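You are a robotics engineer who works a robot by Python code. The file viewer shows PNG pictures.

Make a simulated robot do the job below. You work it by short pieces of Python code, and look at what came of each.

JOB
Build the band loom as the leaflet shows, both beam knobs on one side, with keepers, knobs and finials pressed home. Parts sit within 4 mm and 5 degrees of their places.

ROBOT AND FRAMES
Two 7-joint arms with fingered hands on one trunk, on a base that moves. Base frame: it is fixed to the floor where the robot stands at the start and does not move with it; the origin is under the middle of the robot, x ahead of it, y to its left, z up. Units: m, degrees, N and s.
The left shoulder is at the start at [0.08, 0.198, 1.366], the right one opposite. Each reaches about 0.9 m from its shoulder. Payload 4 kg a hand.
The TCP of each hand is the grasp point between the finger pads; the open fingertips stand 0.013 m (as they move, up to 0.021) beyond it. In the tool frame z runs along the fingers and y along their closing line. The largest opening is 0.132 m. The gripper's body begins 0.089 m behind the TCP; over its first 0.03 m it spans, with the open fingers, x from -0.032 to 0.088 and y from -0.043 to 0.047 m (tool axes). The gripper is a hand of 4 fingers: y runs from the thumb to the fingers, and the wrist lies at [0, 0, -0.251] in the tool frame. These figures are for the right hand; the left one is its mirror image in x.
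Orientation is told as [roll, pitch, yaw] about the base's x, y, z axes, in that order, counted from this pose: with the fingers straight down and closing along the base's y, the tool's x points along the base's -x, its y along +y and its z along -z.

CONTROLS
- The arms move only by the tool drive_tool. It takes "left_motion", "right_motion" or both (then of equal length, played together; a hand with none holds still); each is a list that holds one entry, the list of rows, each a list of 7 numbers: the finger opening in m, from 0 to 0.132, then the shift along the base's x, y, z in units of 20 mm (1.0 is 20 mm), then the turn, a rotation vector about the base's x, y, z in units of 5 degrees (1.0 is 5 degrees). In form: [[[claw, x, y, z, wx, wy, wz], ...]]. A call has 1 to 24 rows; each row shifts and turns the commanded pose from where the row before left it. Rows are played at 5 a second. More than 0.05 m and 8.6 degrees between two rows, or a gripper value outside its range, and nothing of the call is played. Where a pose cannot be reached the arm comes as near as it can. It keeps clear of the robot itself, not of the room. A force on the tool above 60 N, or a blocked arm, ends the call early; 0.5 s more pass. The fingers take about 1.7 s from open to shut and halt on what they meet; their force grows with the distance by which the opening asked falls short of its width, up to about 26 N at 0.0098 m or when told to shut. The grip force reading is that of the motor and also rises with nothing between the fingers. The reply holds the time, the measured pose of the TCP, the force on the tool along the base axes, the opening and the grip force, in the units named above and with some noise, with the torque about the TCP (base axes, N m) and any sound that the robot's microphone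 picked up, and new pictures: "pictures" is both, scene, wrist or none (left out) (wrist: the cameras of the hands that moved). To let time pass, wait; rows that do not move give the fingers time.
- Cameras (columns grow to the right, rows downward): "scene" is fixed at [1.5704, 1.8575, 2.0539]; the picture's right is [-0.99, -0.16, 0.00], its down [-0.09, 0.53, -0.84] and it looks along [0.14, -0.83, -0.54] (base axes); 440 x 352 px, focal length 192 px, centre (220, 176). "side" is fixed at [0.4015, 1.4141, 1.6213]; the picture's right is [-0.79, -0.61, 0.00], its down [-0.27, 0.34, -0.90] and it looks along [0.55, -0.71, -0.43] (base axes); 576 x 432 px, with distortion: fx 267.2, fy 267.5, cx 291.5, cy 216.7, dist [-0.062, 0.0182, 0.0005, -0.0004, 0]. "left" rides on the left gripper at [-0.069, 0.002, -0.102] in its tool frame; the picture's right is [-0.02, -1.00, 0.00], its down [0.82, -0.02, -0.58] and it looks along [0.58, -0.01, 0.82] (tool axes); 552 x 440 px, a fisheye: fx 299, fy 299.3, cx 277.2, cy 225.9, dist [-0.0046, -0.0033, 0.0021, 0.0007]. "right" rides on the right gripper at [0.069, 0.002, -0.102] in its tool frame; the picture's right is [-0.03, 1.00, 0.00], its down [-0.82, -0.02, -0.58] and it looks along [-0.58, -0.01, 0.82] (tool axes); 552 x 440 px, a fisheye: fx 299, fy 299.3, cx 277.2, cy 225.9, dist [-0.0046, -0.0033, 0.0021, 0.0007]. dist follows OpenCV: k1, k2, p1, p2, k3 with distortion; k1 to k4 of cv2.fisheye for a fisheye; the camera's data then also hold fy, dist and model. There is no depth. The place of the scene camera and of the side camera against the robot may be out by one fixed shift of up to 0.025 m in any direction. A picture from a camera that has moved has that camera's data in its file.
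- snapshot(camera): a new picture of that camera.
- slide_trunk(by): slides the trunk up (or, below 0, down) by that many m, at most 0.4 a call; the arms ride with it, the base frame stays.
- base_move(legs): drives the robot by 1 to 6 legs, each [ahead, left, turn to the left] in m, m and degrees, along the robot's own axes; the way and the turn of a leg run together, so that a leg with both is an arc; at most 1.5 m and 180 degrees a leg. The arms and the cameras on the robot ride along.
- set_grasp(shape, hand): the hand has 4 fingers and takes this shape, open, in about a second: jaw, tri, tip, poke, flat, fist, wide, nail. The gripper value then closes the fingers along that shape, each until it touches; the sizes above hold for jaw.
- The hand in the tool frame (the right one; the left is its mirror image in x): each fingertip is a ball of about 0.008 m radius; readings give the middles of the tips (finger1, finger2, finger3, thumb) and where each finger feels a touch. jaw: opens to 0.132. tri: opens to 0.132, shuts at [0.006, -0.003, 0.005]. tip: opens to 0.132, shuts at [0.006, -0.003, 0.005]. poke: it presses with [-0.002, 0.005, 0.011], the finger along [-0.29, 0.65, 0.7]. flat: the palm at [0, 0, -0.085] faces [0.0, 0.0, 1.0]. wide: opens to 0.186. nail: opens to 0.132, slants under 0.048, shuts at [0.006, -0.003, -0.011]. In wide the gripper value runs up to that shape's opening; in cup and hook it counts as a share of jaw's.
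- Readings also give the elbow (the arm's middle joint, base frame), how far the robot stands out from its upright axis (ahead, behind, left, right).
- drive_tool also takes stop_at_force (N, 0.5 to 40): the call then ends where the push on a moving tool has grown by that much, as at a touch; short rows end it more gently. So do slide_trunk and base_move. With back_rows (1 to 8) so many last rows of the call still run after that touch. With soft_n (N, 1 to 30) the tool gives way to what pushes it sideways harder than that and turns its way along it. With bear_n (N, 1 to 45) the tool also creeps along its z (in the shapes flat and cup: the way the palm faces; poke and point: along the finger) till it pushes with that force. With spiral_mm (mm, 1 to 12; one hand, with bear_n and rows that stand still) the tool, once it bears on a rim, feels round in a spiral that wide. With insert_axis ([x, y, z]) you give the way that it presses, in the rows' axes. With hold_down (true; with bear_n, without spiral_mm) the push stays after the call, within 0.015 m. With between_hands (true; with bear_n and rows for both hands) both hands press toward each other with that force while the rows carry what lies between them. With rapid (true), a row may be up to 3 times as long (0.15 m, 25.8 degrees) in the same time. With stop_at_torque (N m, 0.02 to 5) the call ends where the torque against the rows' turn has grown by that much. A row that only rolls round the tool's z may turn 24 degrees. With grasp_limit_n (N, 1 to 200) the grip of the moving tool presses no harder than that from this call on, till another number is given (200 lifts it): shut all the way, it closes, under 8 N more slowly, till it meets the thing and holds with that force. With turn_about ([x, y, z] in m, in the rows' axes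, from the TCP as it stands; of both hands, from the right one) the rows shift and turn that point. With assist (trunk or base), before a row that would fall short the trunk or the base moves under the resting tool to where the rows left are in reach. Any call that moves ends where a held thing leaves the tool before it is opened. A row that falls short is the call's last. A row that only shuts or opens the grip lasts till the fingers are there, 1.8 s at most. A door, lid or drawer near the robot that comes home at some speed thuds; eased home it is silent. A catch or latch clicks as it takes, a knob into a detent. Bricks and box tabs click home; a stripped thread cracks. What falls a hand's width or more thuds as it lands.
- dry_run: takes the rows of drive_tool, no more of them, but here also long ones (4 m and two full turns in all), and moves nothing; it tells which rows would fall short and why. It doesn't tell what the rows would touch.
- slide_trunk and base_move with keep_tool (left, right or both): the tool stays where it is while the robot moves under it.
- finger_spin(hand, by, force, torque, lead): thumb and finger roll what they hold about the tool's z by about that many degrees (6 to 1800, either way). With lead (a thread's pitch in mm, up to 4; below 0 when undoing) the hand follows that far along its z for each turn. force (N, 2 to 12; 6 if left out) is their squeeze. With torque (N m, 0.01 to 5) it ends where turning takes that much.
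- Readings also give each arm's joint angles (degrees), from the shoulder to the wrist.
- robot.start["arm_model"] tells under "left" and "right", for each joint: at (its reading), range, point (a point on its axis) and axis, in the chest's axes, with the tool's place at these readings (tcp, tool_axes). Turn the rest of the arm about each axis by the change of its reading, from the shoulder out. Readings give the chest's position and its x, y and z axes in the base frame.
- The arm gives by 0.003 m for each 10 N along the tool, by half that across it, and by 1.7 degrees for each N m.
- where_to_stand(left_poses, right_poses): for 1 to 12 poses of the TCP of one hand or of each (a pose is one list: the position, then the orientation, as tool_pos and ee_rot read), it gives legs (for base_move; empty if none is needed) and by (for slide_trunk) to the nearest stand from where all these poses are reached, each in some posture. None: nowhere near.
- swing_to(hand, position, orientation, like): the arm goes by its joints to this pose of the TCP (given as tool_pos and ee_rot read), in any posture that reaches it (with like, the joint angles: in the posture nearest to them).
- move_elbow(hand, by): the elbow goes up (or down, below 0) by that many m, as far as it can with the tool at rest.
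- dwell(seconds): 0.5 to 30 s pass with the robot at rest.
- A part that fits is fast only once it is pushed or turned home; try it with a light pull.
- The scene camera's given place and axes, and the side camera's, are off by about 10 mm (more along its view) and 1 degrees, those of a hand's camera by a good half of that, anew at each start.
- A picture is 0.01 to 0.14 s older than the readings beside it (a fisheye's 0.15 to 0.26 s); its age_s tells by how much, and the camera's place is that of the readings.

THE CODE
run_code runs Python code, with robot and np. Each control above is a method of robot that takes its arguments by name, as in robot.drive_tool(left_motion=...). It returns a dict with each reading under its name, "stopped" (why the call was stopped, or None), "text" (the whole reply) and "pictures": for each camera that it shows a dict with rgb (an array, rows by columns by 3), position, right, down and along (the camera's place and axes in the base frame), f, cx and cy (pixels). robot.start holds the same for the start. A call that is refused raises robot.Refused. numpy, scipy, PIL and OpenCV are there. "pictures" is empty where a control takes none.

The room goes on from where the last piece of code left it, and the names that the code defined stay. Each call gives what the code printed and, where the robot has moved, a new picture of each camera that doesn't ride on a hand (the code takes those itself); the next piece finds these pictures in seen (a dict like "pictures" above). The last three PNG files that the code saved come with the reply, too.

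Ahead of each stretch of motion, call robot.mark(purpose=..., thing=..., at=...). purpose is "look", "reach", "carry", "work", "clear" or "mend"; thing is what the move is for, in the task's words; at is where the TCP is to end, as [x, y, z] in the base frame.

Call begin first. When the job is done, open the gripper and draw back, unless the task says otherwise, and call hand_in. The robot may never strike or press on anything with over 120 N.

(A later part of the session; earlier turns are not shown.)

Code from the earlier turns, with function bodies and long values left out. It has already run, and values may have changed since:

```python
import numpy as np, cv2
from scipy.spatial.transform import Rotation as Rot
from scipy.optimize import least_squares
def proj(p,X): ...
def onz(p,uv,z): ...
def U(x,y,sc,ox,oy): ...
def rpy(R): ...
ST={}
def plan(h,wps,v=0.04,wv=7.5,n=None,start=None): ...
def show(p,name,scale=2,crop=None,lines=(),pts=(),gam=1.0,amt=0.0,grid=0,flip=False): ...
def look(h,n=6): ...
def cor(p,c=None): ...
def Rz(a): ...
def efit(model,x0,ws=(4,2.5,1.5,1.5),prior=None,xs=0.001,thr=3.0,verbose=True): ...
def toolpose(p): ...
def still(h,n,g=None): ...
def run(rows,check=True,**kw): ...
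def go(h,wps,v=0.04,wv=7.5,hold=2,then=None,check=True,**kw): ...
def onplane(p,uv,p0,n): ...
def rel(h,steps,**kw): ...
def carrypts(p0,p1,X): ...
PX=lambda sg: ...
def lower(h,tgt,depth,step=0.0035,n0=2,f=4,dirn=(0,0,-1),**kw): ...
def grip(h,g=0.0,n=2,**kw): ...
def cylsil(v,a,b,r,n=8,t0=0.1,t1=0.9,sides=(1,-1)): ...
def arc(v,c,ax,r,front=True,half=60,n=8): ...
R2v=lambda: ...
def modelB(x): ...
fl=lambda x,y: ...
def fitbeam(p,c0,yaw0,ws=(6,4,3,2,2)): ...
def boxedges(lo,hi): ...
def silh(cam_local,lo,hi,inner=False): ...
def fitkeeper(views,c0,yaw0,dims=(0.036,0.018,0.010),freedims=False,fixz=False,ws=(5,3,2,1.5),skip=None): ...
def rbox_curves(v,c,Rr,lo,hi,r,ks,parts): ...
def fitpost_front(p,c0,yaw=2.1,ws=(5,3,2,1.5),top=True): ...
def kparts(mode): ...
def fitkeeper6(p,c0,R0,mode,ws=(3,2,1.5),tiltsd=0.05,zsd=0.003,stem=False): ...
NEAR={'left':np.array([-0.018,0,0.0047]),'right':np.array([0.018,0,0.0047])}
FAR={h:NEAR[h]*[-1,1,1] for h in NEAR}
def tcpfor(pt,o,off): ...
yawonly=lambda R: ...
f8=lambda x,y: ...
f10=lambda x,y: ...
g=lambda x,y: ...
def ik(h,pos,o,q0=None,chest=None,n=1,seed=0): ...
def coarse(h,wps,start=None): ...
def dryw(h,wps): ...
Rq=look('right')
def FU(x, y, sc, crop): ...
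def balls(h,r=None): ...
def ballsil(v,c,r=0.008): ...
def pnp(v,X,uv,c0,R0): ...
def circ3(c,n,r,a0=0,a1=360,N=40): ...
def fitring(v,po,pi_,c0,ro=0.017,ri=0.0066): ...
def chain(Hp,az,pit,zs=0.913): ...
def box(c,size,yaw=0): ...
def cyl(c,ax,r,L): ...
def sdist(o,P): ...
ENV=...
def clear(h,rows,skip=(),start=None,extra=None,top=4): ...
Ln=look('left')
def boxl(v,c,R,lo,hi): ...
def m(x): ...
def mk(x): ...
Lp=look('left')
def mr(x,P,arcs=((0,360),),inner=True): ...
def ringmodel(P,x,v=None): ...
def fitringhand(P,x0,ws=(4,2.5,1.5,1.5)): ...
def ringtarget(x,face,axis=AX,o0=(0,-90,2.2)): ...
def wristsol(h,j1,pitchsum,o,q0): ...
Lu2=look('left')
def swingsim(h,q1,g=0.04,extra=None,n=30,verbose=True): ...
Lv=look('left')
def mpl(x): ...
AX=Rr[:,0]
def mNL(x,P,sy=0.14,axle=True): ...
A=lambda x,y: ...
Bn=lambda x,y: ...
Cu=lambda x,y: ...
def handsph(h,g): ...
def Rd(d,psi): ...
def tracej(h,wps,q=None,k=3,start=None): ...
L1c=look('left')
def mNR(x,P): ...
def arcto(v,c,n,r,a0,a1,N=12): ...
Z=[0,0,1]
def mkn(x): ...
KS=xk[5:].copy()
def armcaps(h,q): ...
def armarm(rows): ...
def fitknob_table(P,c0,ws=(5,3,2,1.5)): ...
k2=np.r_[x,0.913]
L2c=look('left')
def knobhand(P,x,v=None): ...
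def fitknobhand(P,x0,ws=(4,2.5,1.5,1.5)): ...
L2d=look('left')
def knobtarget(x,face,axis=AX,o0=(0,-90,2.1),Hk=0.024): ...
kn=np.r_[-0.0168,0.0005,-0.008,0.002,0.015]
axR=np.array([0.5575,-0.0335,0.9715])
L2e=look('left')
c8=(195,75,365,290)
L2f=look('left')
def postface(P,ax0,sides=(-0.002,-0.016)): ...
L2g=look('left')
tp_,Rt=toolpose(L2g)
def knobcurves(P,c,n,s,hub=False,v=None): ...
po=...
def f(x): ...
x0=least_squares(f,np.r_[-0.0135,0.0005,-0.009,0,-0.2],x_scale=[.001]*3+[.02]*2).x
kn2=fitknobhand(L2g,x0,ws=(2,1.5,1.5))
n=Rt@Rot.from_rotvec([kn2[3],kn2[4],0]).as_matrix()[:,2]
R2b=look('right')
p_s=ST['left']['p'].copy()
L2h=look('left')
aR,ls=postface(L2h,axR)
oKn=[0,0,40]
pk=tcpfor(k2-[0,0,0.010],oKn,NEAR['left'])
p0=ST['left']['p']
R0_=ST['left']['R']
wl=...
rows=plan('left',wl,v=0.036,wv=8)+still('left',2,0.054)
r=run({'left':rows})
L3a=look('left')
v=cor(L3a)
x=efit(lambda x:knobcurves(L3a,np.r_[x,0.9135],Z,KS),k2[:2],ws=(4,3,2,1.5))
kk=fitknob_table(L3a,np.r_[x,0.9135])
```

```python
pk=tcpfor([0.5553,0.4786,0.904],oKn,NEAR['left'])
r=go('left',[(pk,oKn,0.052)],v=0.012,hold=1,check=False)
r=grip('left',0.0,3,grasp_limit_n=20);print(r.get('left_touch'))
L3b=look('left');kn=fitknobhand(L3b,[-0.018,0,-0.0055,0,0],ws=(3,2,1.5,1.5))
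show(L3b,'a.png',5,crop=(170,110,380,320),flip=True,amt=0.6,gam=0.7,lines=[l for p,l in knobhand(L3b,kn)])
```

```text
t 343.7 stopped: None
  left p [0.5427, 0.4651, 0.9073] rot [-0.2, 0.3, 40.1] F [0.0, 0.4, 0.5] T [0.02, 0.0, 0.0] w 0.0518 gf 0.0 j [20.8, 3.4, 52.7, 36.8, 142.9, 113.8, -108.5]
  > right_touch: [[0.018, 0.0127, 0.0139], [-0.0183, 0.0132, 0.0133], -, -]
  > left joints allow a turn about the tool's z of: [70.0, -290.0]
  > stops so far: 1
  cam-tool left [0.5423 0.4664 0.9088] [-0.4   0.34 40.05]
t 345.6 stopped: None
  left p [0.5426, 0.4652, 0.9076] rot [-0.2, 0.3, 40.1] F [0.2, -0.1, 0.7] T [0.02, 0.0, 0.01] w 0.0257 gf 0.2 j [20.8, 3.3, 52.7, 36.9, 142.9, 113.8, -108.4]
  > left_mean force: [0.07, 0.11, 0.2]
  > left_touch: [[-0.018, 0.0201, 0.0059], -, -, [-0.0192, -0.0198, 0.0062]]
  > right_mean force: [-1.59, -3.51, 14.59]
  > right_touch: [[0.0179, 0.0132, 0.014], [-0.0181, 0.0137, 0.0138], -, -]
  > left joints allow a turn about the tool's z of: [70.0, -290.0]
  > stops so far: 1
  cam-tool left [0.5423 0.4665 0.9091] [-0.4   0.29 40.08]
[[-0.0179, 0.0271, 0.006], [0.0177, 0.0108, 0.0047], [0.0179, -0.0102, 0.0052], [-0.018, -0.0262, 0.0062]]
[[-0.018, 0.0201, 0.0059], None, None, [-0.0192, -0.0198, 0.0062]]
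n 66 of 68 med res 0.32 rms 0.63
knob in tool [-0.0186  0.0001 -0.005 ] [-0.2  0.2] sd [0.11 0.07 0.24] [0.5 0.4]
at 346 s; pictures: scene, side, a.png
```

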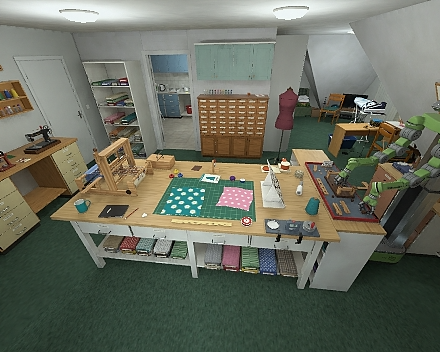

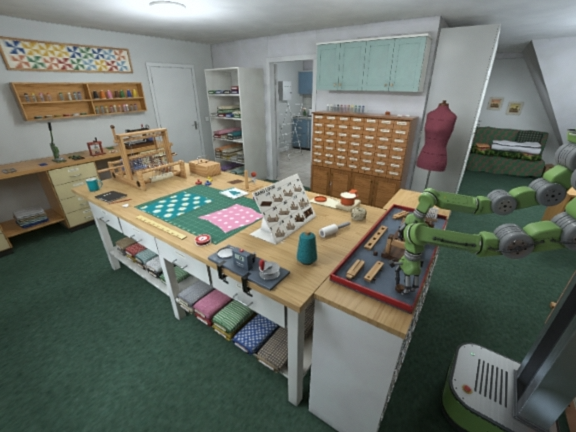

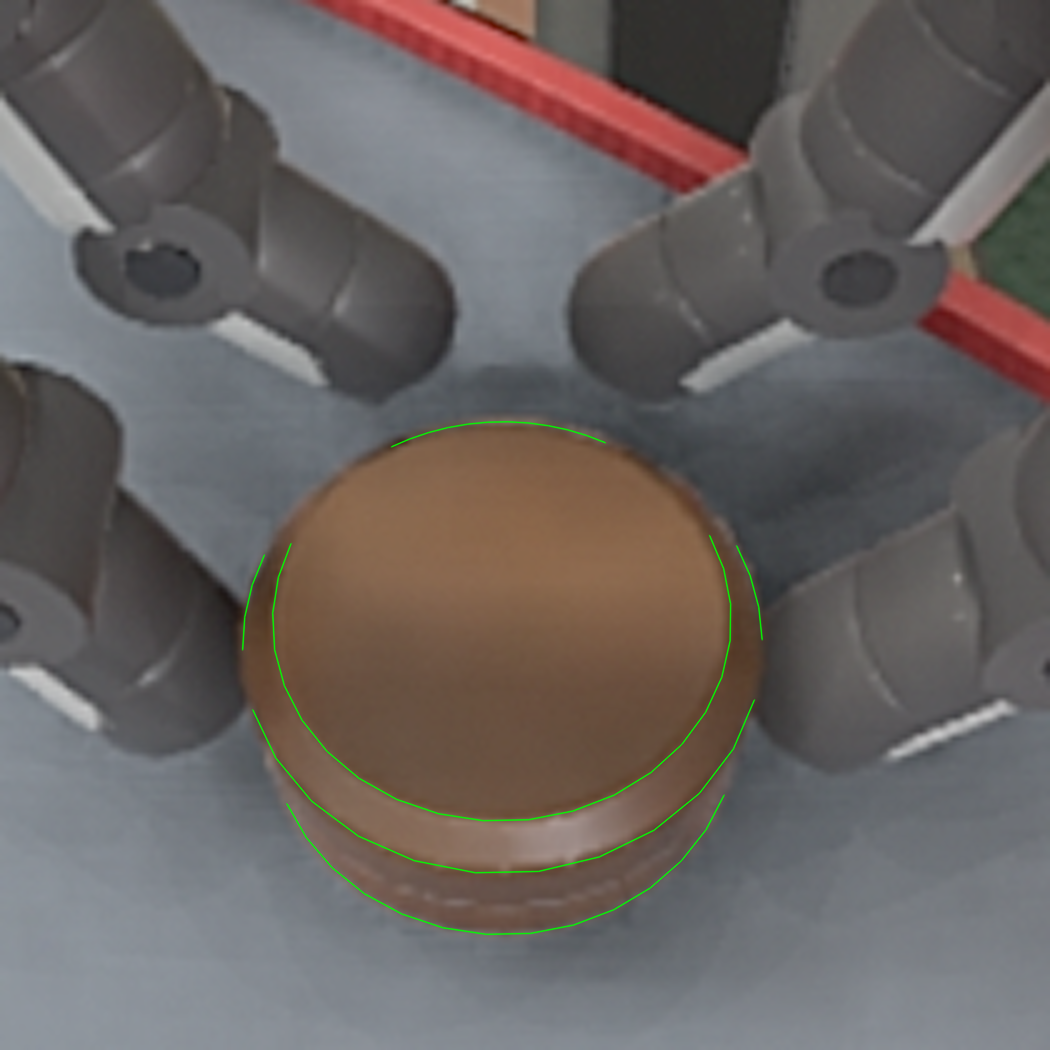

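```python
r=grip('left',0.0,5);print(r.get('left_touch'))
L3b=look('left');kn=fitknobhand(L3b,kn,ws=(3,2,1.5,1.5))
```

```text
t 347.0 stopped: None
  left p [0.5426, 0.4651, 0.9074] rot [-0.2, 0.3, 40.1] F [-0.3, 0.3, -0.5] T [0.01, 0.01, -0.01] w 0.0231 gf 20.6 j [20.8, 3.4, 52.7, 36.8, 142.9, 113.8, -108.4]
  > left_mean force: [0.01, 0.3, -0.09]
  > left_touch: [[-0.0179, 0.0204, 0.0047], -, -, [-0.0187, -0.0207, 0.0045]]
  > right_mean force: [-2.03, -3.28, 14.69]
  > right_touch: [[0.0169, 0.013, 0.0134], [-0.0179, 0.0132, 0.0142], -, -]
  > left joints allow a turn about the tool's z of: [70.0, -290.0]
  > stops so far: 1
  cam-tool left [0.5423 0.4665 0.9089] [-0.4   0.31 40.08]
[[-0.0182, 0.0255, 0.005], [0.0175, 0.0056, 0.0037], [0.0174, -0.0052, 0.0049], [-0.0179, -0.0255, 0.0053]]
[[-0.0179, 0.0204, 0.0047], None, None, [-0.0187, -0.0207, 0.0045]]
n 65 of 68 med res 0.36 rms 0.63
knob in tool [-0.0185 -0.0001 -0.0056] [-0.7  0.6] sd [0.12 0.07 0.29] [0.6 0.4]
at 347 s; pictures: scene, side
```

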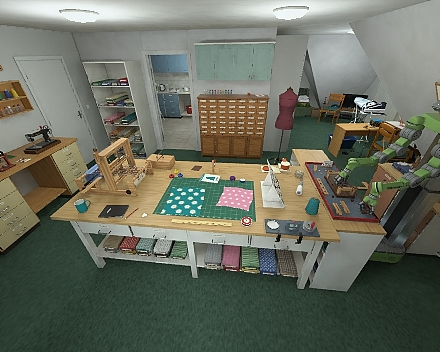

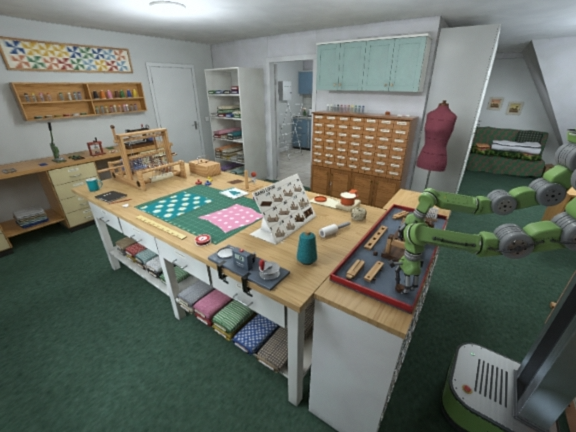

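```python
kn=np.r_[-0.0185,0.0,-0.0053,-0.008,0.007]
axL=np.array([0.5478,0.2463,0.9712]);pp,RR=knobtarget(kn,axL-AX*0.009);print(pp)
kex=np.array([[-0.0185,a,0.006,0.0125] for a in(-0.008,0.008)]+[[-0.0105,0,0.006,0.0125],[-0.0265,0,0.006,0.0125]])
wb=[(ST['left']['p']+[-0.001,-0.004,0.04],Rd([.03,.02,-1],39),0),([0.525,0.40,0.995],Rd([.35,.22,-.9],30),0),([0.505,0.315,0.995],Rd([.82,.33,-.46],14),0),(pp-AX*0.016+[0,0.012,0.008],Rd([.99,.12,-.08],3),0),(pp,RR,0)]
rows=plan('left',wb,v=0.03,wv=7);print(len(rows));del ENV['knob2'];clear('left',[[0.03]+x[1:] for x in rows],extra=kex)
robot.mark(purpose="carry",thing="second knob",at=(pp+AX*0.024).tolist())
r=run({'left':rows+still('left',3)})
print(r['left_fingertips'],r.get('left_touch'),r['right_force'])
L3c=look('left');v=cor(L3c);kn1=fitknobhand(L3c,kn,ws=(2,1.5,1.5));aL,ls=postface(L3c,axL)
tp_,Rt=toolpose(L3c)
for x in(kn,kn1):
    n=Rt@Rot.from_rotvec([x[3],x[4],0]).as_matrix()[:,2];print('hub',tp_+Rt@x[:3]+n*0.024,n)
show(L3c,'b.png',5,crop=c8,amt=0.0,gam=0.6,lines=[l for p,l in ls+knobhand(L3c,kn1)])
```

```text
[0.5202 0.2452 0.9527]
19
   clear axL 8.4 mm row 18 [-0.01, 0.0, 0.006]
   clear floor 11.6 mm row 0 [-0.018, 0.008, 0.006]
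   clear rimnear 20.3 mm row 0 [0.018, 0.023, 0.005]
   clear plate 25.4 mm row 18 [0.018, 0.023, 0.005]
t 351.7 stopped: None
  left p [0.5204, 0.2426, 0.9529] rot [173.4, -89.4, -171.5] F [-0.5, -1.4, 1.1] T [-0.03, -0.01, -0.01] w 0.0228 gf 19.8 j [-19.7, -25.8, 7.6, 87.8, 38.7, 34.4, 37.4]
  > left_mean force: [0.61, -0.26, -0.2]
  > left_touch: [[-0.0183, 0.0201, 0.0046], -, -, [-0.0189, -0.0207, 0.005]]
  > right_mean force: [-1.35, -2.83, 14.18]
  > right_touch: [[0.0177, 0.0122, 0.0137], [-0.0177, 0.0129, 0.0135], -, -]
  > left joints allow a turn about the tool's z of: [210.0, -130.0]
  > stops so far: 1
  cam-tool left [0.5216 0.2444 0.9559] [-175.33  -89.35  177.24]
[[-0.0189, 0.0243, 0.0051], [0.0175, 0.0056, 0.0037], [0.0174, -0.0052, 0.0049], [-0.0187, -0.0239, 0.0054]] [[-0.0183, 0.0201, 0.0046], None, None, [-0.0189, -0.0207, 0.005]] [-1.8, -2.6, 14.7]
n 60 of 68 med res 0.27 rms 0.54
knob in tool [-0.019   0.0001 -0.006 ] [-1.   0.6] sd [0.12 0.08 0.29] [0.6 0.3]
n 24 of 24 med res 0.2 rms 0.49
axle end [0.5478 0.246  0.9719]
hub [0.5401 0.2452 0.9744] [0.9991 0.0414 0.0042]
hub [0.5393 0.2455 0.9748] [0.9987 0.0506 0.0012]
at 352 s; pictures: scene, side, b.png
```

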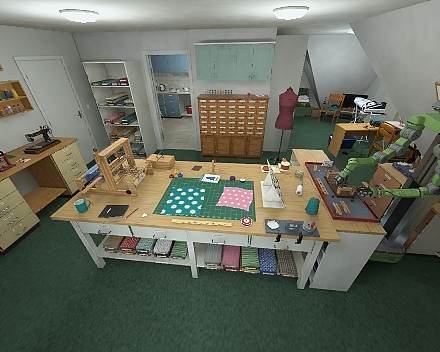

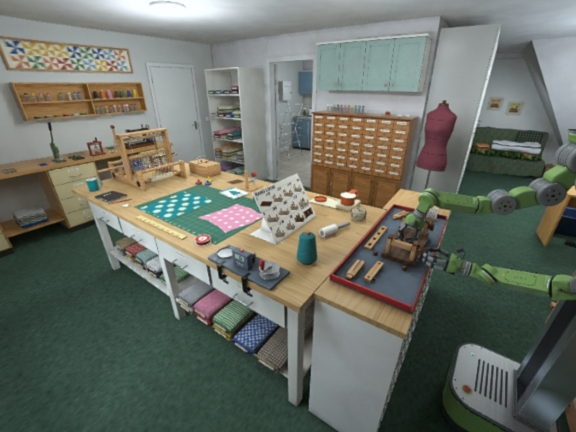

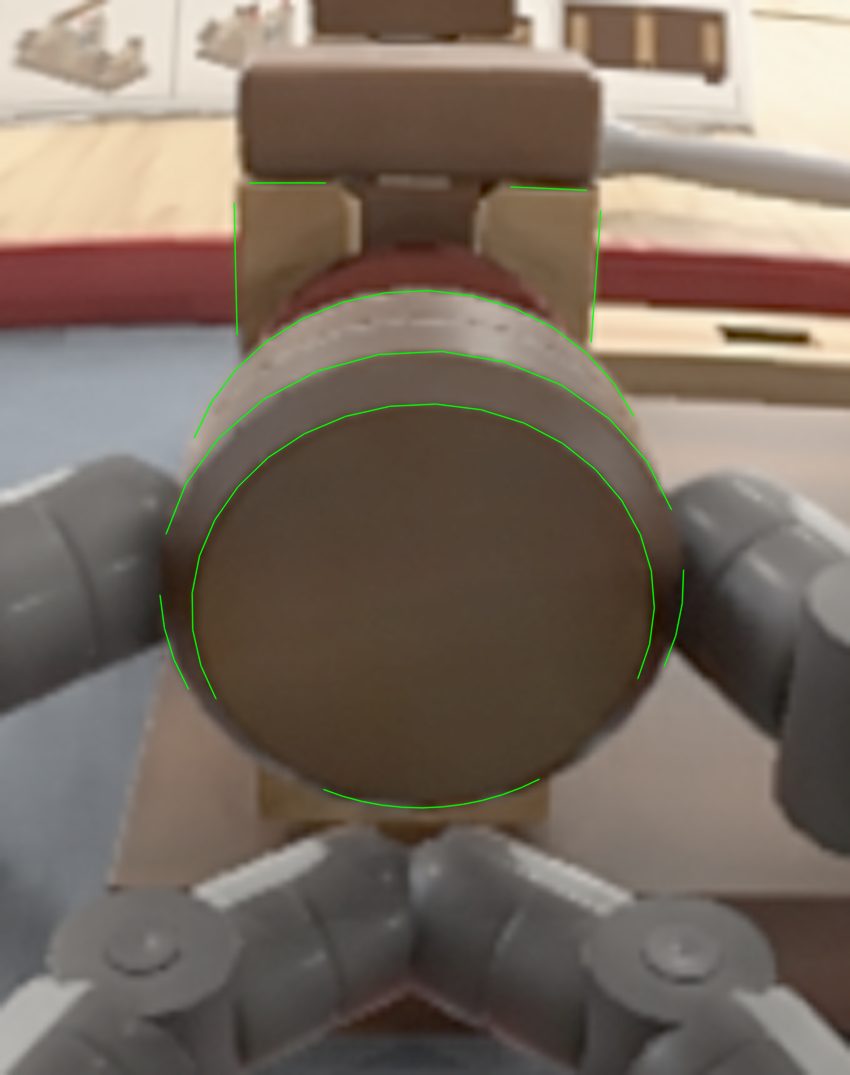

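```python
robot.mark(purpose="work",thing="second knob",at=(ST['left']['p']+AX*0.025).tolist())
p_s=ST['left']['p'].copy()
r=rel('left',[tuple(AX*0.002+[0,0.0004,-0.0018])]+[tuple(AX*0.003)]*2+[tuple(AX*0.002)]*4+[(0,0,0)],stop_at_force=4)
print('went',ST['left']['p']-p_s,r.get('left_touch'),r['right_force'])
L3d=look('left');kn2=fitknobhand(L3d,kn1,ws=(3,2,1.5,1.5))
if r['stopped'] is None and abs(kn2[4]-kn1[4])<0.06:
    r=rel('left',[tuple(AX*0.002)]*7,stop_at_force=12)
    print('went',ST['left']['p']-p_s,r.get('left_touch'),r['right_force'],[l for l in r['text'].split('\n') if 'heard' in l])
    L3d=look('left')
show(L3d,'b.png',5,crop=c8,amt=0.0,gam=0.6)
```

```text
t 353.7 stopped: None
  left p [0.5372, 0.2452, 0.9495] rot [173.4, -89.3, -171.5] F [-0.5, -0.2, 0.9] T [-0.04, -0.04, 0.01] w 0.0228 gf 19.8 j [-17.7, -23.1, 7.3, 85.7, 36.6, 32.6, 40.1]
  > left_touch: [[-0.018, 0.0201, 0.0052], -, -, [-0.0192, -0.0197, 0.0051]]
  > right_touch: [[0.018, 0.0122, 0.0142], [-0.0182, 0.0129, 0.0145], -, -]
  > left joints allow a turn about the tool's z of: [220.0, -130.0]
  > stops so far: 1
  cam-tool left [0.5374 0.2448 0.9529] [ 178.65  -89.34 -176.77]
went [ 0.0158  0.0004 -0.003 ] [[-0.018, 0.0201, 0.0052], None, None, [-0.0192, -0.0197, 0.0051]] [-1.1, -2.2, 15.6]
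n 61 of 68 med res 0.26 rms 0.52
knob in tool [-0.0189  0.0001 -0.0061] [-0.9 -0.9] sd [0.12 0.07 0.28] [0.5 0.3]
t 355.8 stopped: stopped in row 7 (left hand): the force on the tool changed by as much as was asked; the commanded pose now lies on the row's line, as far along as the tool got
  left p [0.5428, 0.2459, 0.9515] rot [172.5, -89.1, -170.5] F [-4.6, -0.8, 2.1] T [-0.01, -0.08, -0.03] w 0.023 gf 20.1 j [-17.0, -21.9, 7.2, 84.9, 35.7, 32.0, 41.1]
  > left_touch: [[-0.0177, 0.0198, 0.0053], -, -, [-0.0185, -0.0196, 0.005]]
  > right_touch: [[0.018, 0.0129, 0.015], [-0.0184, 0.0135, 0.0143], -, -]
  > left joints allow a turn about the tool's z of: [220.0, -130.0]
  > heard: snap
  > stops so far: 1
  > stopped in row 7 (left hand): the force on the tool changed by as much as was asked; the commanded pose now lies on the row's line, as far along as the tool got
  cam-tool left [0.5438 0.2457 0.9531] [ 178.59  -89.05 -176.79]
went [ 0.0223  0.0013 -0.0027] [[-0.0177, 0.0198, 0.0053], None, None, [-0.0185, -0.0196, 0.005]] [-1.6, -2.1, 14.9] ['heard: snap']
at 356 s; pictures: scene, side, b.png
```

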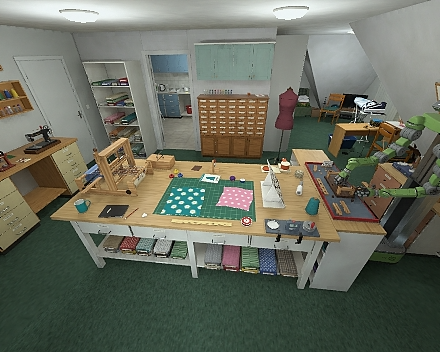

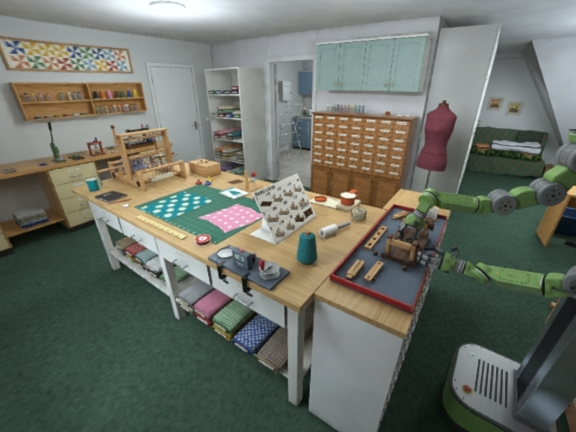

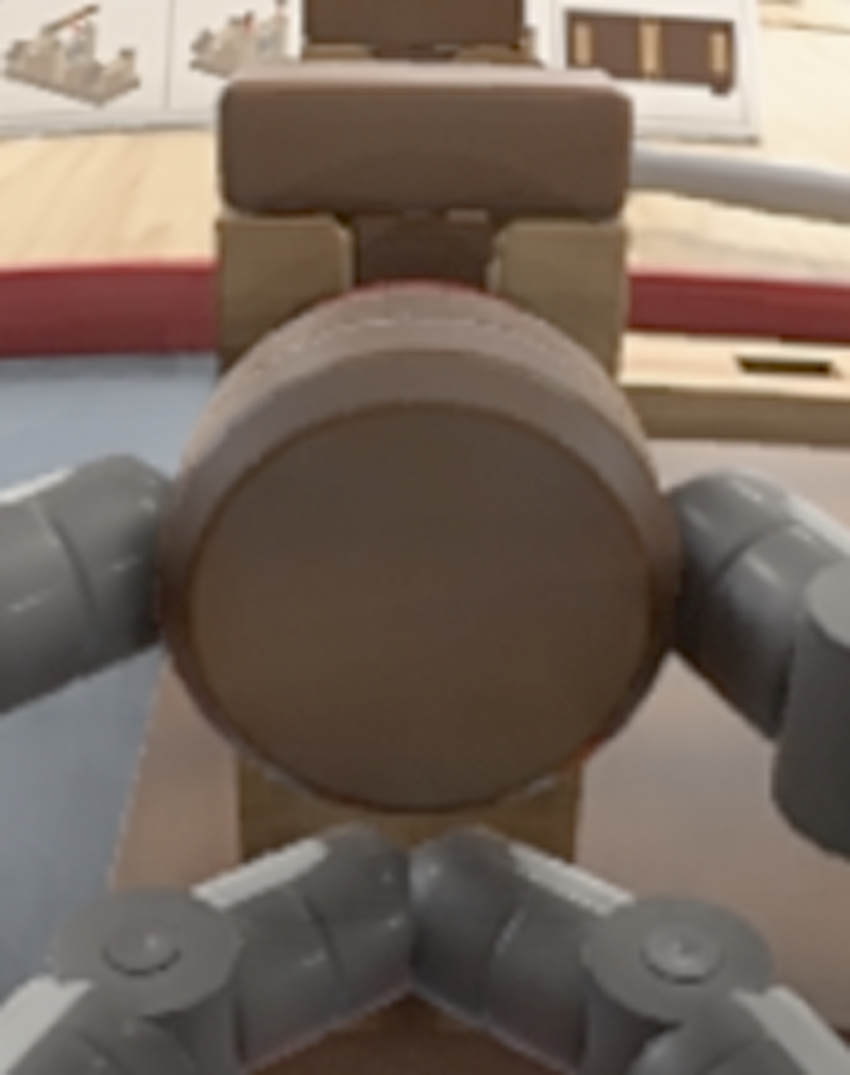

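```python
show(Lu2,'a.png',8,crop=(40,35,185,110),flip=True,amt=0.6)
show(Lp,'b.png',9,crop=(0,145,110,235),flip=True,amt=0.6)
show(Rq,'c.png',7,crop=(120,100,275,215),flip=True,amt=0.8)
```

```text
at 356 s; pictures: a.png, b.png, c.png
```

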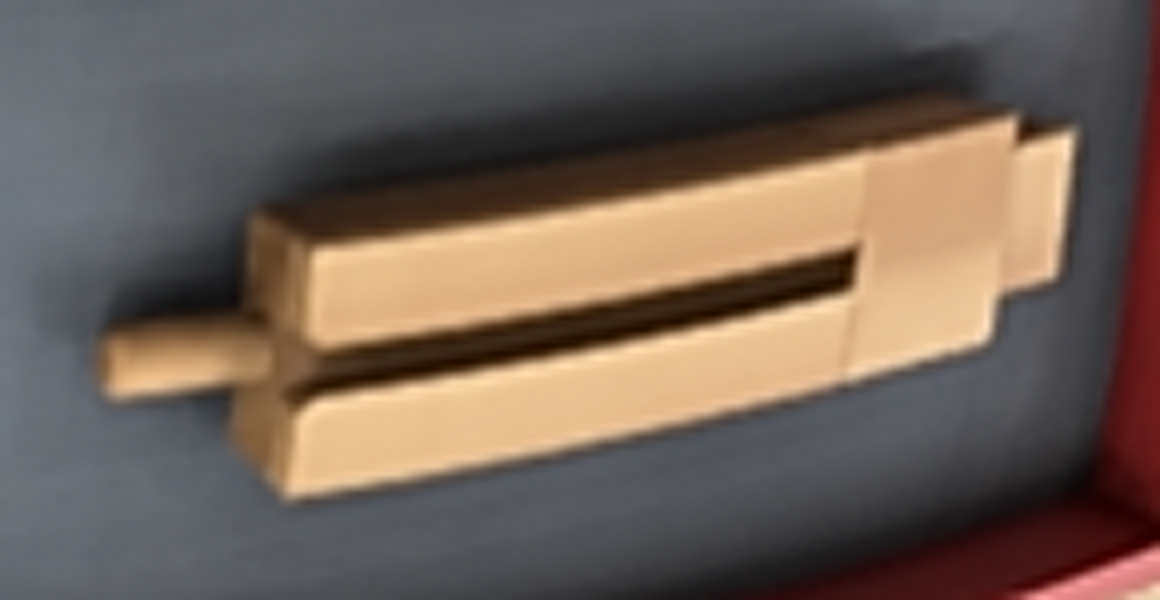

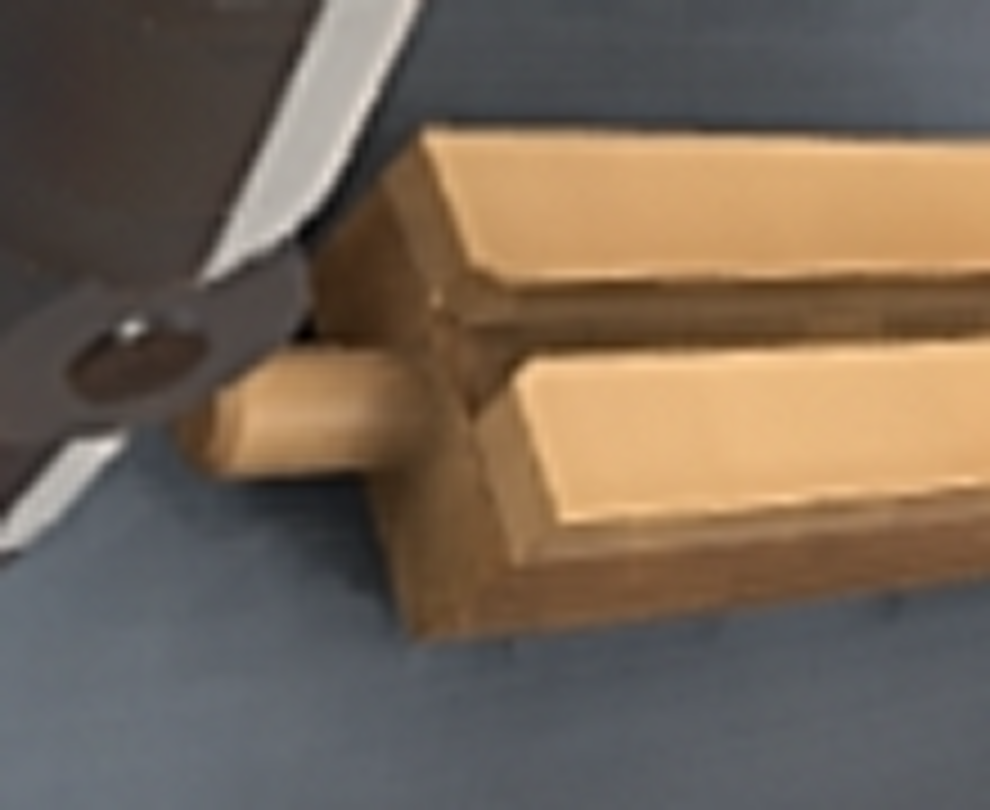

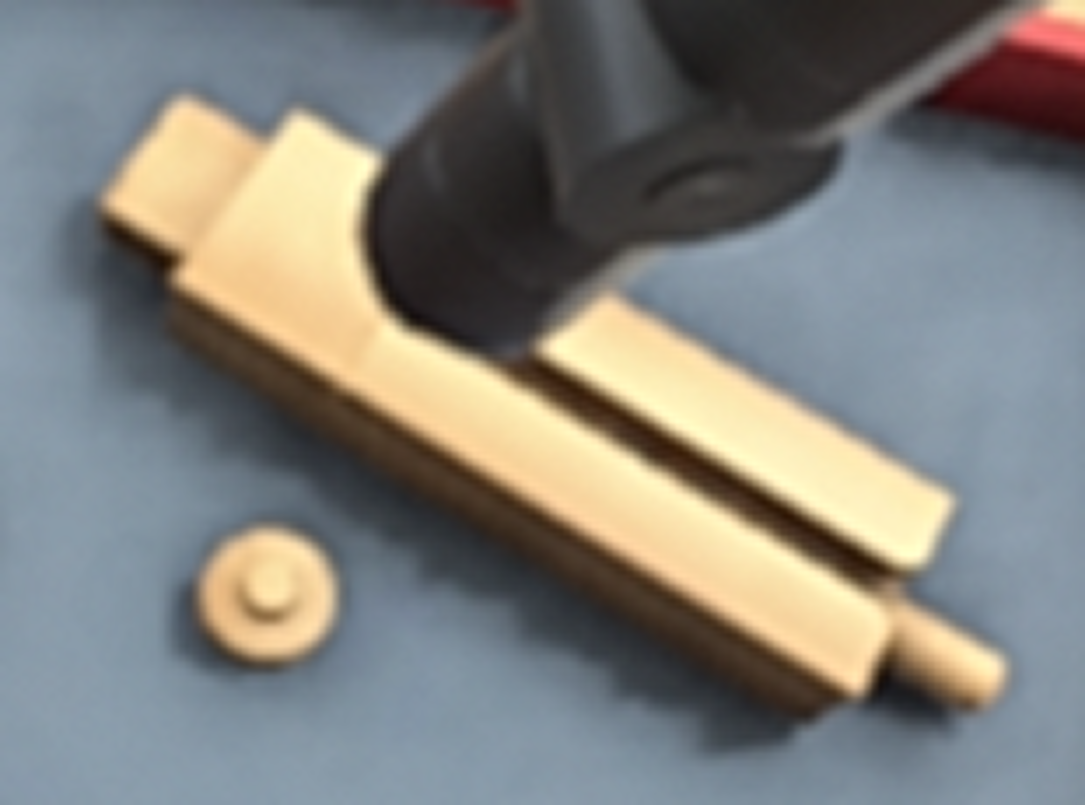

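```python
show(Lv,'a.png',10,crop=(65,190,170,245),amt=0.6)
show(L1c,'b.png',9,crop=(365,165,490,225),amt=0.6)
show(Ln,'c.png',9,crop=(0,0,110,95),flip=True,amt=0.6)
```

```text
at 356 s; pictures: a.png, b.png, c.png
```

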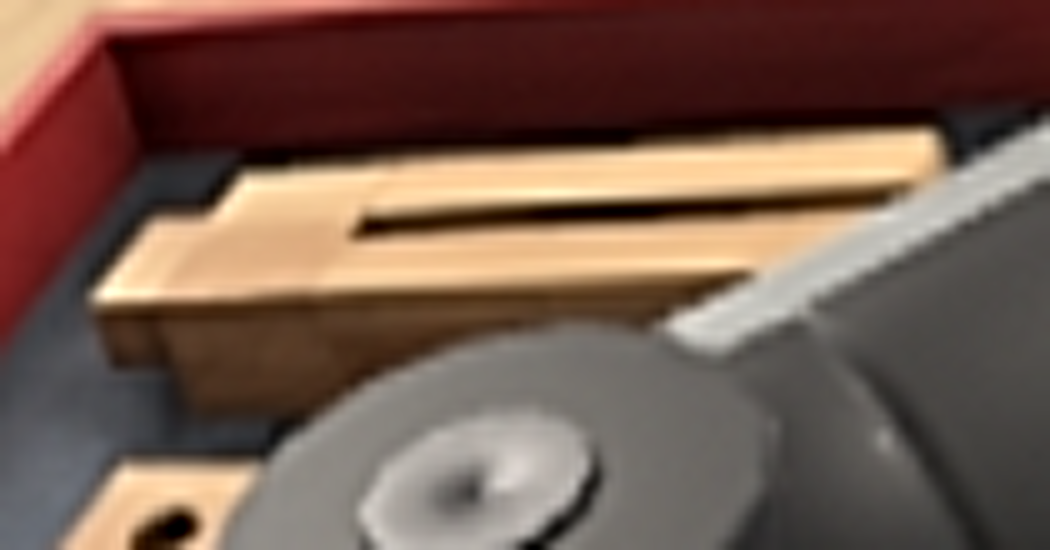

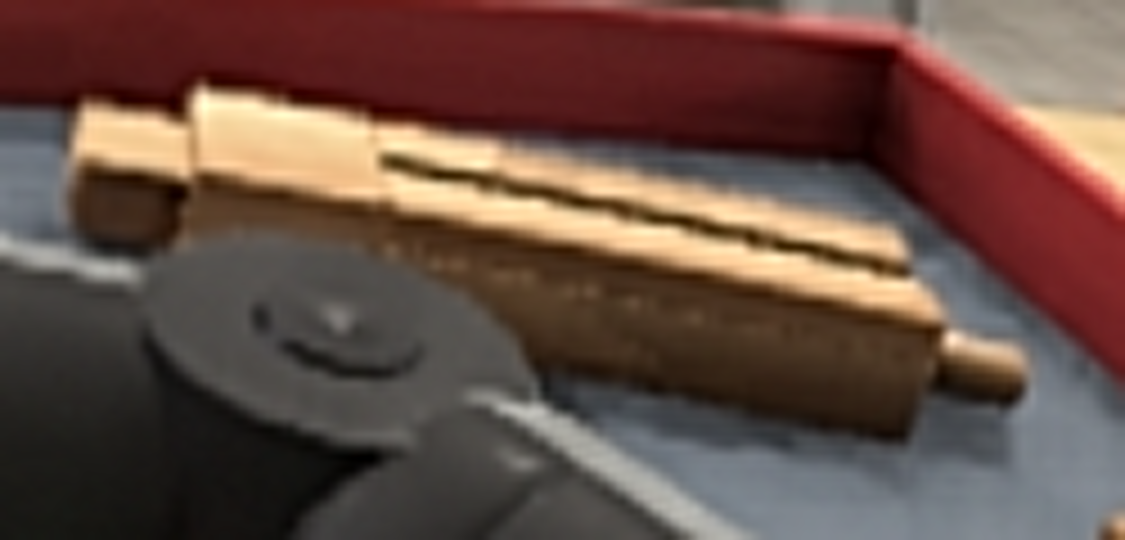

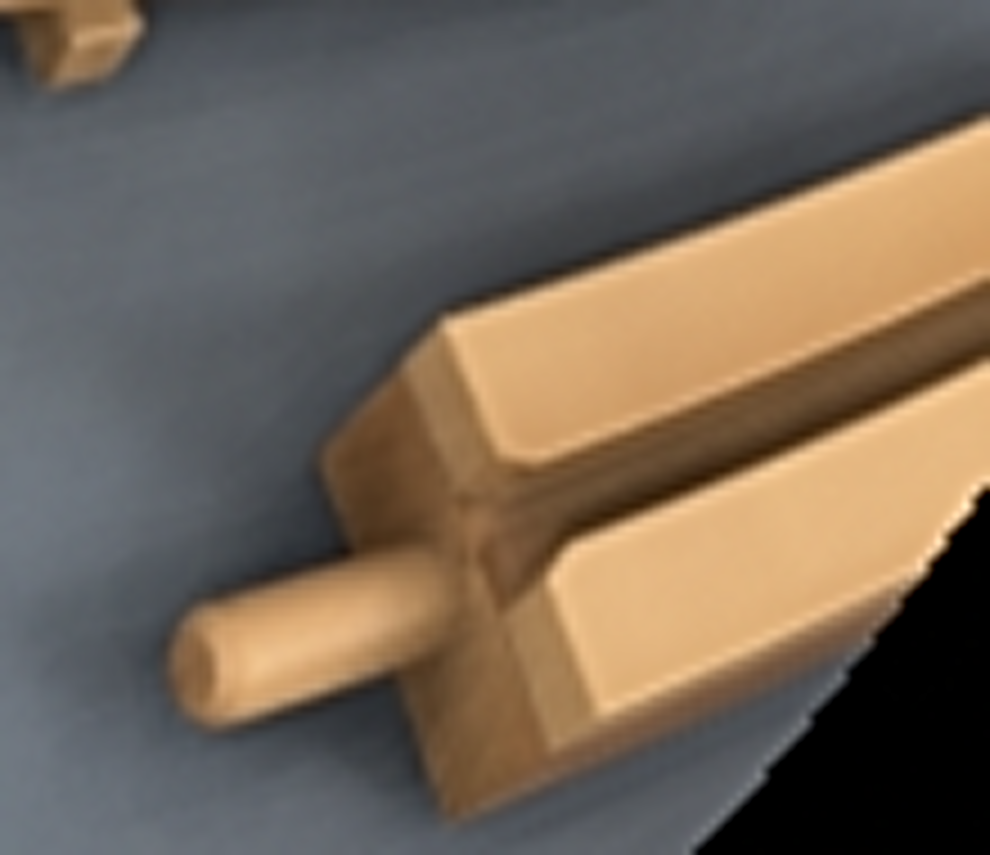

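```python
def upts(s):
    L,W,T,Lt,Lp_=s
    return dict(tpn=[T/2,W/2,L],tpf=[T/2,-W/2,L],tsn=[T/2,W/2,0],tsf=[T/2,-W/2,0],bpn=[-T/2,W/2,L],bpf=[-T/2,-W/2,L],bsn=[-T/2,W/2,0],ttn=[.006,.012,-Lt],ttf=[.006,-.012,-Lt],tbn=[-.006,.012,-Lt],pin=[0,0,L+Lp_])
def lieR(az): 
    z=np.array([np.cos(az),np.sin(az),0]);x=np.array([0,0,1.]);return np.c_[x,np.cross(z,x),z]
O1=[(Lu2,lambda x,y:FU(x,y,8,(40,35,185,110)),dict(tpn=(312,247),tpf=(287,497),tsn=(1019,113),tsf=(990,343),bpn=(250,213),ttn=(1078,127),ttf=(1058,277),pin=(102,366))),
 (Lp,lambda x,y:FU(x,y,9,(0,145,110,235)),dict(tpn=(423,128),tpf=(560,523),bpf=(413,640),bpn=(310,262),pin=(197,428))),
 (Ln,lambda x,y:FU(x,y,9,(0,0,110,95)),dict(tpn=(443,320),tpf=(596,715),bpn=(322,463),bpf=(452,820),pin=(192,665))),
 (Lv,lambda x,y:U(x,y,10,65,190),dict(tpf=(937,128),tsf=(243,170),tsn=(155,310),bsn=(195,413),ttn=(92,300),ttf=(155,217),tbn=(112,365)))]
O2=[(Rq,lambda x,y:FU(x,y,7,(120,100,275,215)),dict(tsn=(172,278),tsf=(297,108),tpn=(858,697),tpf=(957,500),ttn=(100,208),ttf=(182,93),bpn=(812,718),bsn=(168,322),pin=(993,688))),
 (L1c,lambda x,y:U(x,y,9,365,165),dict(tsf=(200,85),tsn=(195,175),tpn=(942,325),tpf=(900,230),bpn=(905,438),ttf=(83,100),ttn=(75,165),pin=(1025,375)))]
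CV={id(P):cor(P) for P,_,_ in O1+O2}
def f(x):
    X_=upts(x[8:13]);o=[];k=13
    for O,c,az in((O1,x[0:3],x[3]),(O2,x[4:7],x[7])):
        for P,g,d in O:
            off=x[k:k+3];k+=3
            for n,uv in d.items(): o.append(proj(CV[id(P)],np.array([lieR(az)@X_[n]+c+off]))[0]-g(*uv))
            o.append(off/0.0012*0.5)
    return np.concatenate(o)
so=least_squares(f,np.r_[0.79,0.51,0.9,-np.pi/2,0.78,-0.18,0.9,-1.8,0.13,0.036,0.024,0.016,0.025,np.zeros(18)],x_scale=0.001);x=so.x
print(x[:3],np.degrees(x[3]),x[4:7],np.degrees(x[7]),'shape',x[8:13],'rms',np.sqrt(np.mean(so.fun**2)));print(x[13:].reshape(-1,3)*1000)
U1=(x[:3].copy(),lieR(x[3]));U2=(x[4:7].copy(),lieR(x[7]));US=x[8:13].copy()
print('groove end',(onz(cor(Lu2),np.array([FU(858,248,8,(40,35,185,110)),FU(853,292,8,(40,35,185,110))]),x[2]+US[2]/2)-U1[0])@U1[1])
print('far rim',onz(cor(Lv),np.array([U(140,150,10,65,190),U(1040,108,10,65,190)]),0.8885),'right rim',onz(cor(L1c),np.array([U(865,160,9,365,165),U(1122,385,9,365,165)]),0.8885))
```

```text
[0.7612 0.5205 0.9001] -87.76479270089115 [ 0.7909 -0.1834  0.9007] -107.91336941797614 shape [0.1208 0.0353 0.0205 0.0173 0.0242] rms 0.6083363637180116
[[-0.5232  0.1765  0.3265]
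 [ 1.2013 -0.1921  0.3454]
 [-0.4582 -0.1216 -0.1263]
 [-0.2198  0.1373 -0.5456]
 [ 0.01   -0.3183 -1.6215]
 [-0.01    0.3183  1.6215]]
groove end [[ 0.0102  0.0033  0.0293]
 [ 0.0102 -0.0035  0.0292]]
far rim [[0.8245 0.5777 0.8885]
 [0.8269 0.3998 0.8885]] right rim [[ 0.8683 -0.3658  0.8885]
 [ 0.7712 -0.3665  0.8885]]
at 356 s; pictures: none, as the robot has not moved
```

```python
UL,UW,UT,ULt,ULp=0.121,0.0356,0.0205,0.017,0.0245;SP=0.107
def uphand(h,Ru,alpha):
    """tool orientation for an upright with frame Ru: camera on the groove side, leaning alpha from the groove normal toward the pin"""
    a=np.radians(alpha);g,zp=Ru[:,0],Ru[:,2];d=-np.cos(a)*g-np.sin(a)*zp;cam=np.sin(a)*g-np.cos(a)*zp
    xt=cam if h=='right' else -cam;return np.c_[xt,np.cross(d,xt),d]
def standup(h,Uu,al0=40,al1=88,n=6,zf=0.889,th1=88):
    c,Ru=Uu;zp=Ru[:,2];edge=c-zp*ULt;edge[2]=zf;W=[]
    for th in np.linspace(0,th1,n+1):
        t=np.radians(th);zz=np.cos(t)*zp+[0,0,np.sin(t)];gg=-np.sin(t)*zp+[0,0,np.cos(t)];R_=np.c_[gg,np.cross(zz,gg),zz]
        pin=edge+zz*(SP+ULt)+gg*0.0072 if th>14 else np.r_[(c+zp*SP)[:2],zf+0.0115]
        Rt=uphand(h,R_,al0+(al1-al0)*th/th1);W.append((pin-Rt@FAR[h],Rt))
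    return W
W1=standup('left',U1);W2=standup('right',U2)
NMc=np.array([0.581,0.108,0.915]);FMc=np.array([0.697,0.112,0.915]);RuN=Rz(2.1);RuF=Rz(182.1)
def inst(h,c,Ru,al,up): Rt=uphand(h,Ru,al);return (c+[0,0,SP+up]-Rt@FAR[h],Rt)
def chk(h,poses,ch,q0):
    o=[]
    for p_,R_ in poses:
        s=ik(h,p_,R_,q0=q0,chest=ch)[0];q0=s[1];o.append((float(s[0]),s[1].astype(int).tolist()))
    return o
ql=[0,20,40,30,130,100,-50];qr=[20,20,40,30,130,100,60]
for bx,by in((0.15,0.08),(0.12,0.08)):
    print(bx,by)
    for cz in(1.40,1.33):
        ch=(np.array([bx,by,cz]),np.eye(3));print(' L pick',cz,chk('left',W1[::3],ch,ql));print(' R pick',cz,chk('right',W2[::3],ch,qr))
    ch=(np.array([bx,by,1.425]),np.eye(3))
    print(' NM',chk('left',[inst('left',NMc,RuN,al,0.03) for al in(90,80,68)],ch,[-20,10,60,30,130,130,-110]))
    print(' FM',chk('right',[inst('right',FMc,RuF,al,0.03) for al in(90,80,68)],ch,[-20,10,60,30,130,130,0]))
```

```text
0.15 0.08
 L pick 1.4 [(0.0, [-1, 32, 25, 24, 108, 103, -23]), (0.0, [11, 25, 42, 30, 121, 116, -50]), (0.0, [28, 47, 28, 20, 141, 117, -65])]
 R pick 1.4 [(31.1, [28, 49, -12, 54, 164, 121, 130]), (0.0, [21, 45, -5, 67, 150, 135, 133]), (0.0, [3, 50, -3, 63, 126, 141, 141])]
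 L pick 1.33 [(0.0, [-1, 25, 41, 25, 103, 114, -35]), (0.0, [11, 26, 54, 24, 116, 125, -57]), (0.0, [28, 48, 38, 16, 135, 127, -71])]
 R pick 1.33 [(13.9, [31, 52, -12, 58, 164, 134, 124]), (0.0, [21, 45, 2, 69, 136, 156, 120]), (0.0, [3, 48, 10, 59, 108, 161, 123])]
 NM [(0.0, [-24, -21, 88, 44, 124, 143, -120]), (0.0, [-22, -10, 87, 28, 122, 151, -127]), (0.0, [-19, 6, 81, 9, 120, 158, -135])]
 FM [(0.0, [-27, 13, 55, 43, 123, 144, 58]), (0.0, [-29, 4, 55, 56, 125, 135, 65]), (0.0, [-32, -5, 53, 70, 127, 122, 75])]
0.12 0.08
 L pick 1.4 [(0.0, [-1, 53, 2, 19, 111, 95, -15]), (0.0, [11, 39, 24, 34, 122, 115, -48]), (0.0, [27, 66, 3, 21, 145, 109, -60])]
 R pick 1.4 [(40.4, [25, 52, -12, 50, 164, 114, 136]), (0.0, [20, 53, -8, 56, 156, 126, 138]), (0.0, [3, 59, -8, 50, 134, 128, 149])]
 L pick 1.33 [(0.0, [-1, 38, 28, 21, 105, 109, -30]), (0.0, [11, 37, 44, 21, 119, 121, -53]), (0.0, [27, 63, 19, 15, 139, 120, -65])]
 R pick 1.33 [(23.7, [28, 56, -12, 53, 164, 127, 129]), (0.0, [20, 54, -5, 62, 145, 143, 129]), (0.0, [3, 61, -4, 54, 121, 146, 137])]
 NM [(0.0, [-23, -12, 83, 38, 125, 141, -120]), (0.0, [-21, -1, 80, 24, 124, 149, -127]), (0.0, [-18, 16, 72, 8, 122, 155, -134])]
 FM [(0.0, [-26, 21, 49, 38, 127, 139, 60]), (0.0, [-28, 11, 51, 51, 128, 131, 66]), (0.0, [-30, 1, 50, 65, 129, 119, 75])]
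at 356 s; pictures: none, as the robot has not moved
```

```python
W2=standup('right',U2,al0=38)
for bx,by in((0.15,0.0),(0.14,-0.04),(0.12,-0.08)):
    print(bx,by)
    for cz in(1.40,):
        ch=(np.array([bx,by,cz]),np.eye(3));print(' R pick',cz,chk('right',W2[::2],ch,qr))
        print(' FM',chk('right',[inst('right',FMc,RuF,al,0.03) for al in(90,80,68)],ch,[-20,10,60,30,130,130,0]))
pl=lambda w:[float(a) for a in np.r_[w[0],rpy(w[1])]]
print(robot.where_to_stand(right_poses=[pl(w) for w in W2[::2]]+[pl(inst('right',FMc,RuF,al,0.03)) for al in(90,70)])['text'])
```

```text
0.15 0.0
 R pick 1.4 [(25.1, [20, 43, -12, 65, 164, 123, 137]), (0.0, [17, 40, -8, 74, 159, 131, 140]), (0.0, [7, 43, -4, 74, 138, 142, 141]), (0.0, [-5, 51, -6, 63, 126, 140, 149])]
 FM [(0.0, [-34, 27, 46, 37, 124, 142, 67]), (0.0, [-37, 17, 49, 49, 123, 136, 72]), (0.0, [-41, 8, 48, 62, 123, 125, 80])]
0.14 -0.04
 R pick 1.4 [(27.5, [15, 42, -12, 67, 164, 121, 144]), (0.0, [13, 40, -9, 74, 160, 128, 146]), (0.0, [2, 45, -6, 73, 140, 138, 148]), (0.0, [-9, 56, -9, 58, 130, 134, 157])]
 FM [(0.0, [-37, 38, 36, 32, 130, 135, 75]), (0.0, [-40, 27, 41, 43, 127, 130, 79]), (0.0, [-43, 17, 43, 55, 124, 121, 86])]
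0.12 -0.08
 R pick 1.4 [(32.1, [10, 43, -12, 66, 164, 116, 152]), (0.0, [8, 43, -10, 70, 163, 122, 153]), (0.0, [-2, 50, -8, 66, 145, 130, 156]), (0.0, [-12, 66, -12, 43, 139, 121, 169])]
 FM [(0.0, [-39, 57, 18, 24, 138, 122, 85]), (0.0, [-42, 41, 28, 36, 132, 122, 86]), (0.0, [-45, 29, 33, 49, 127, 116, 91])]
legs: [[0.15, -0.15, 0.0], [0.0, 0.0, 15.0]]
by: -0.1
at 356 s; pictures: scene, side
```

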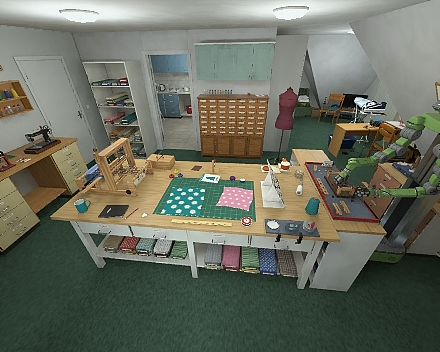

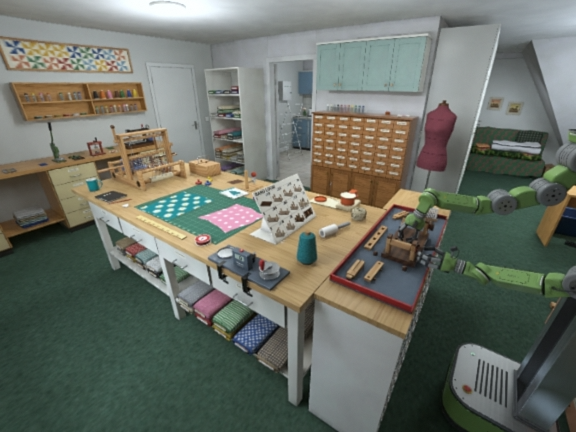

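```python
for al in(33,38):
  W2=standup('right',U2,al0=al)
  for bx,by,hd in((0.17,0.06,0),(0.17,0.0,0),(0.17,-0.06,0),(0.15,0.0,12),(0.15,0.06,12)):
    o=[]
    for cz in(1.33,1.27,1.21):
        ch=(np.array([bx,by,cz]),Rz(hd));o.append((cz,chk('right',W2[:1],ch,[20,40,0,65,150,140,120])[0]))
    print(al,bx,by,hd,o)
```

```text
33 0.17 0.06 0 [(1.33, (0.0, [29, 39, -1, 66, 162, 138, 126])), (1.27, (0.0, [29, 38, 5, 69, 151, 154, 118])), (1.21, (0.0, [29, 31, 32, 53, 143, 164, 112]))]
33 0.17 0.0 0 [(1.33, (0.0, [24, 33, 1, 74, 162, 138, 133])), (1.27, (0.0, [24, 33, 6, 77, 152, 154, 126])), (1.21, (0.0, [24, 25, 34, 61, 144, 164, 119]))]
33 0.17 -0.06 0 [(1.33, (0.0, [17, 29, 0, 81, 164, 135, 141])), (1.27, (0.0, [17, 29, 6, 84, 154, 150, 135])), (1.21, (0.0, [17, 24, 28, 73, 144, 164, 127]))]
33 0.15 0.0 12 [(1.33, (0.0, [39, 30, 2, 77, 159, 143, 127])), (1.27, (0.0, [39, 29, 11, 77, 146, 160, 118])), (1.21, (0.0, [39, 18, 47, 53, 143, 164, 115]))]
33 0.15 0.06 12 [(1.33, (0.0, [44, 37, 0, 68, 158, 142, 120])), (1.27, (0.0, [44, 35, 10, 68, 146, 160, 111])), (1.21, (0.0, [44, 26, 43, 46, 142, 164, 108]))]
38 0.17 0.06 0 [(1.33, (4.4, [31, 45, -12, 69, 164, 139, 124])), (1.27, (0.0, [31, 39, 3, 68, 158, 152, 120])), (1.21, (0.0, [31, 33, 26, 57, 148, 164, 112]))]
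38 0.17 0.0 0 [(1.33, (5.5, [25, 40, -12, 79, 164, 139, 131])), (1.27, (0.0, [26, 33, 4, 77, 159, 151, 128])), (1.21, (0.0, [26, 28, 25, 67, 149, 164, 120]))]
38 0.17 -0.06 0 [(1.33, (8.2, [18, 36, -12, 86, 164, 138, 139])), (1.27, (0.0, [19, 29, 5, 83, 162, 147, 137])), (1.21, (0.0, [19, 29, 15, 81, 151, 163, 129]))]
38 0.15 0.0 12 [(1.33, (0.9, [41, 37, -12, 81, 164, 142, 127])), (1.27, (0.0, [41, 31, 7, 78, 154, 157, 120])), (1.21, (0.0, [41, 20, 41, 57, 149, 164, 116]))]
38 0.15 0.06 12 [(1.33, (0.0, [46, 38, -2, 65, 164, 141, 120])), (1.27, (0.0, [46, 37, 6, 68, 152, 158, 112])), (1.21, (0.0, [46, 27, 39, 47, 148, 164, 108]))]
at 356 s; pictures: none, as the robot has not moved
```

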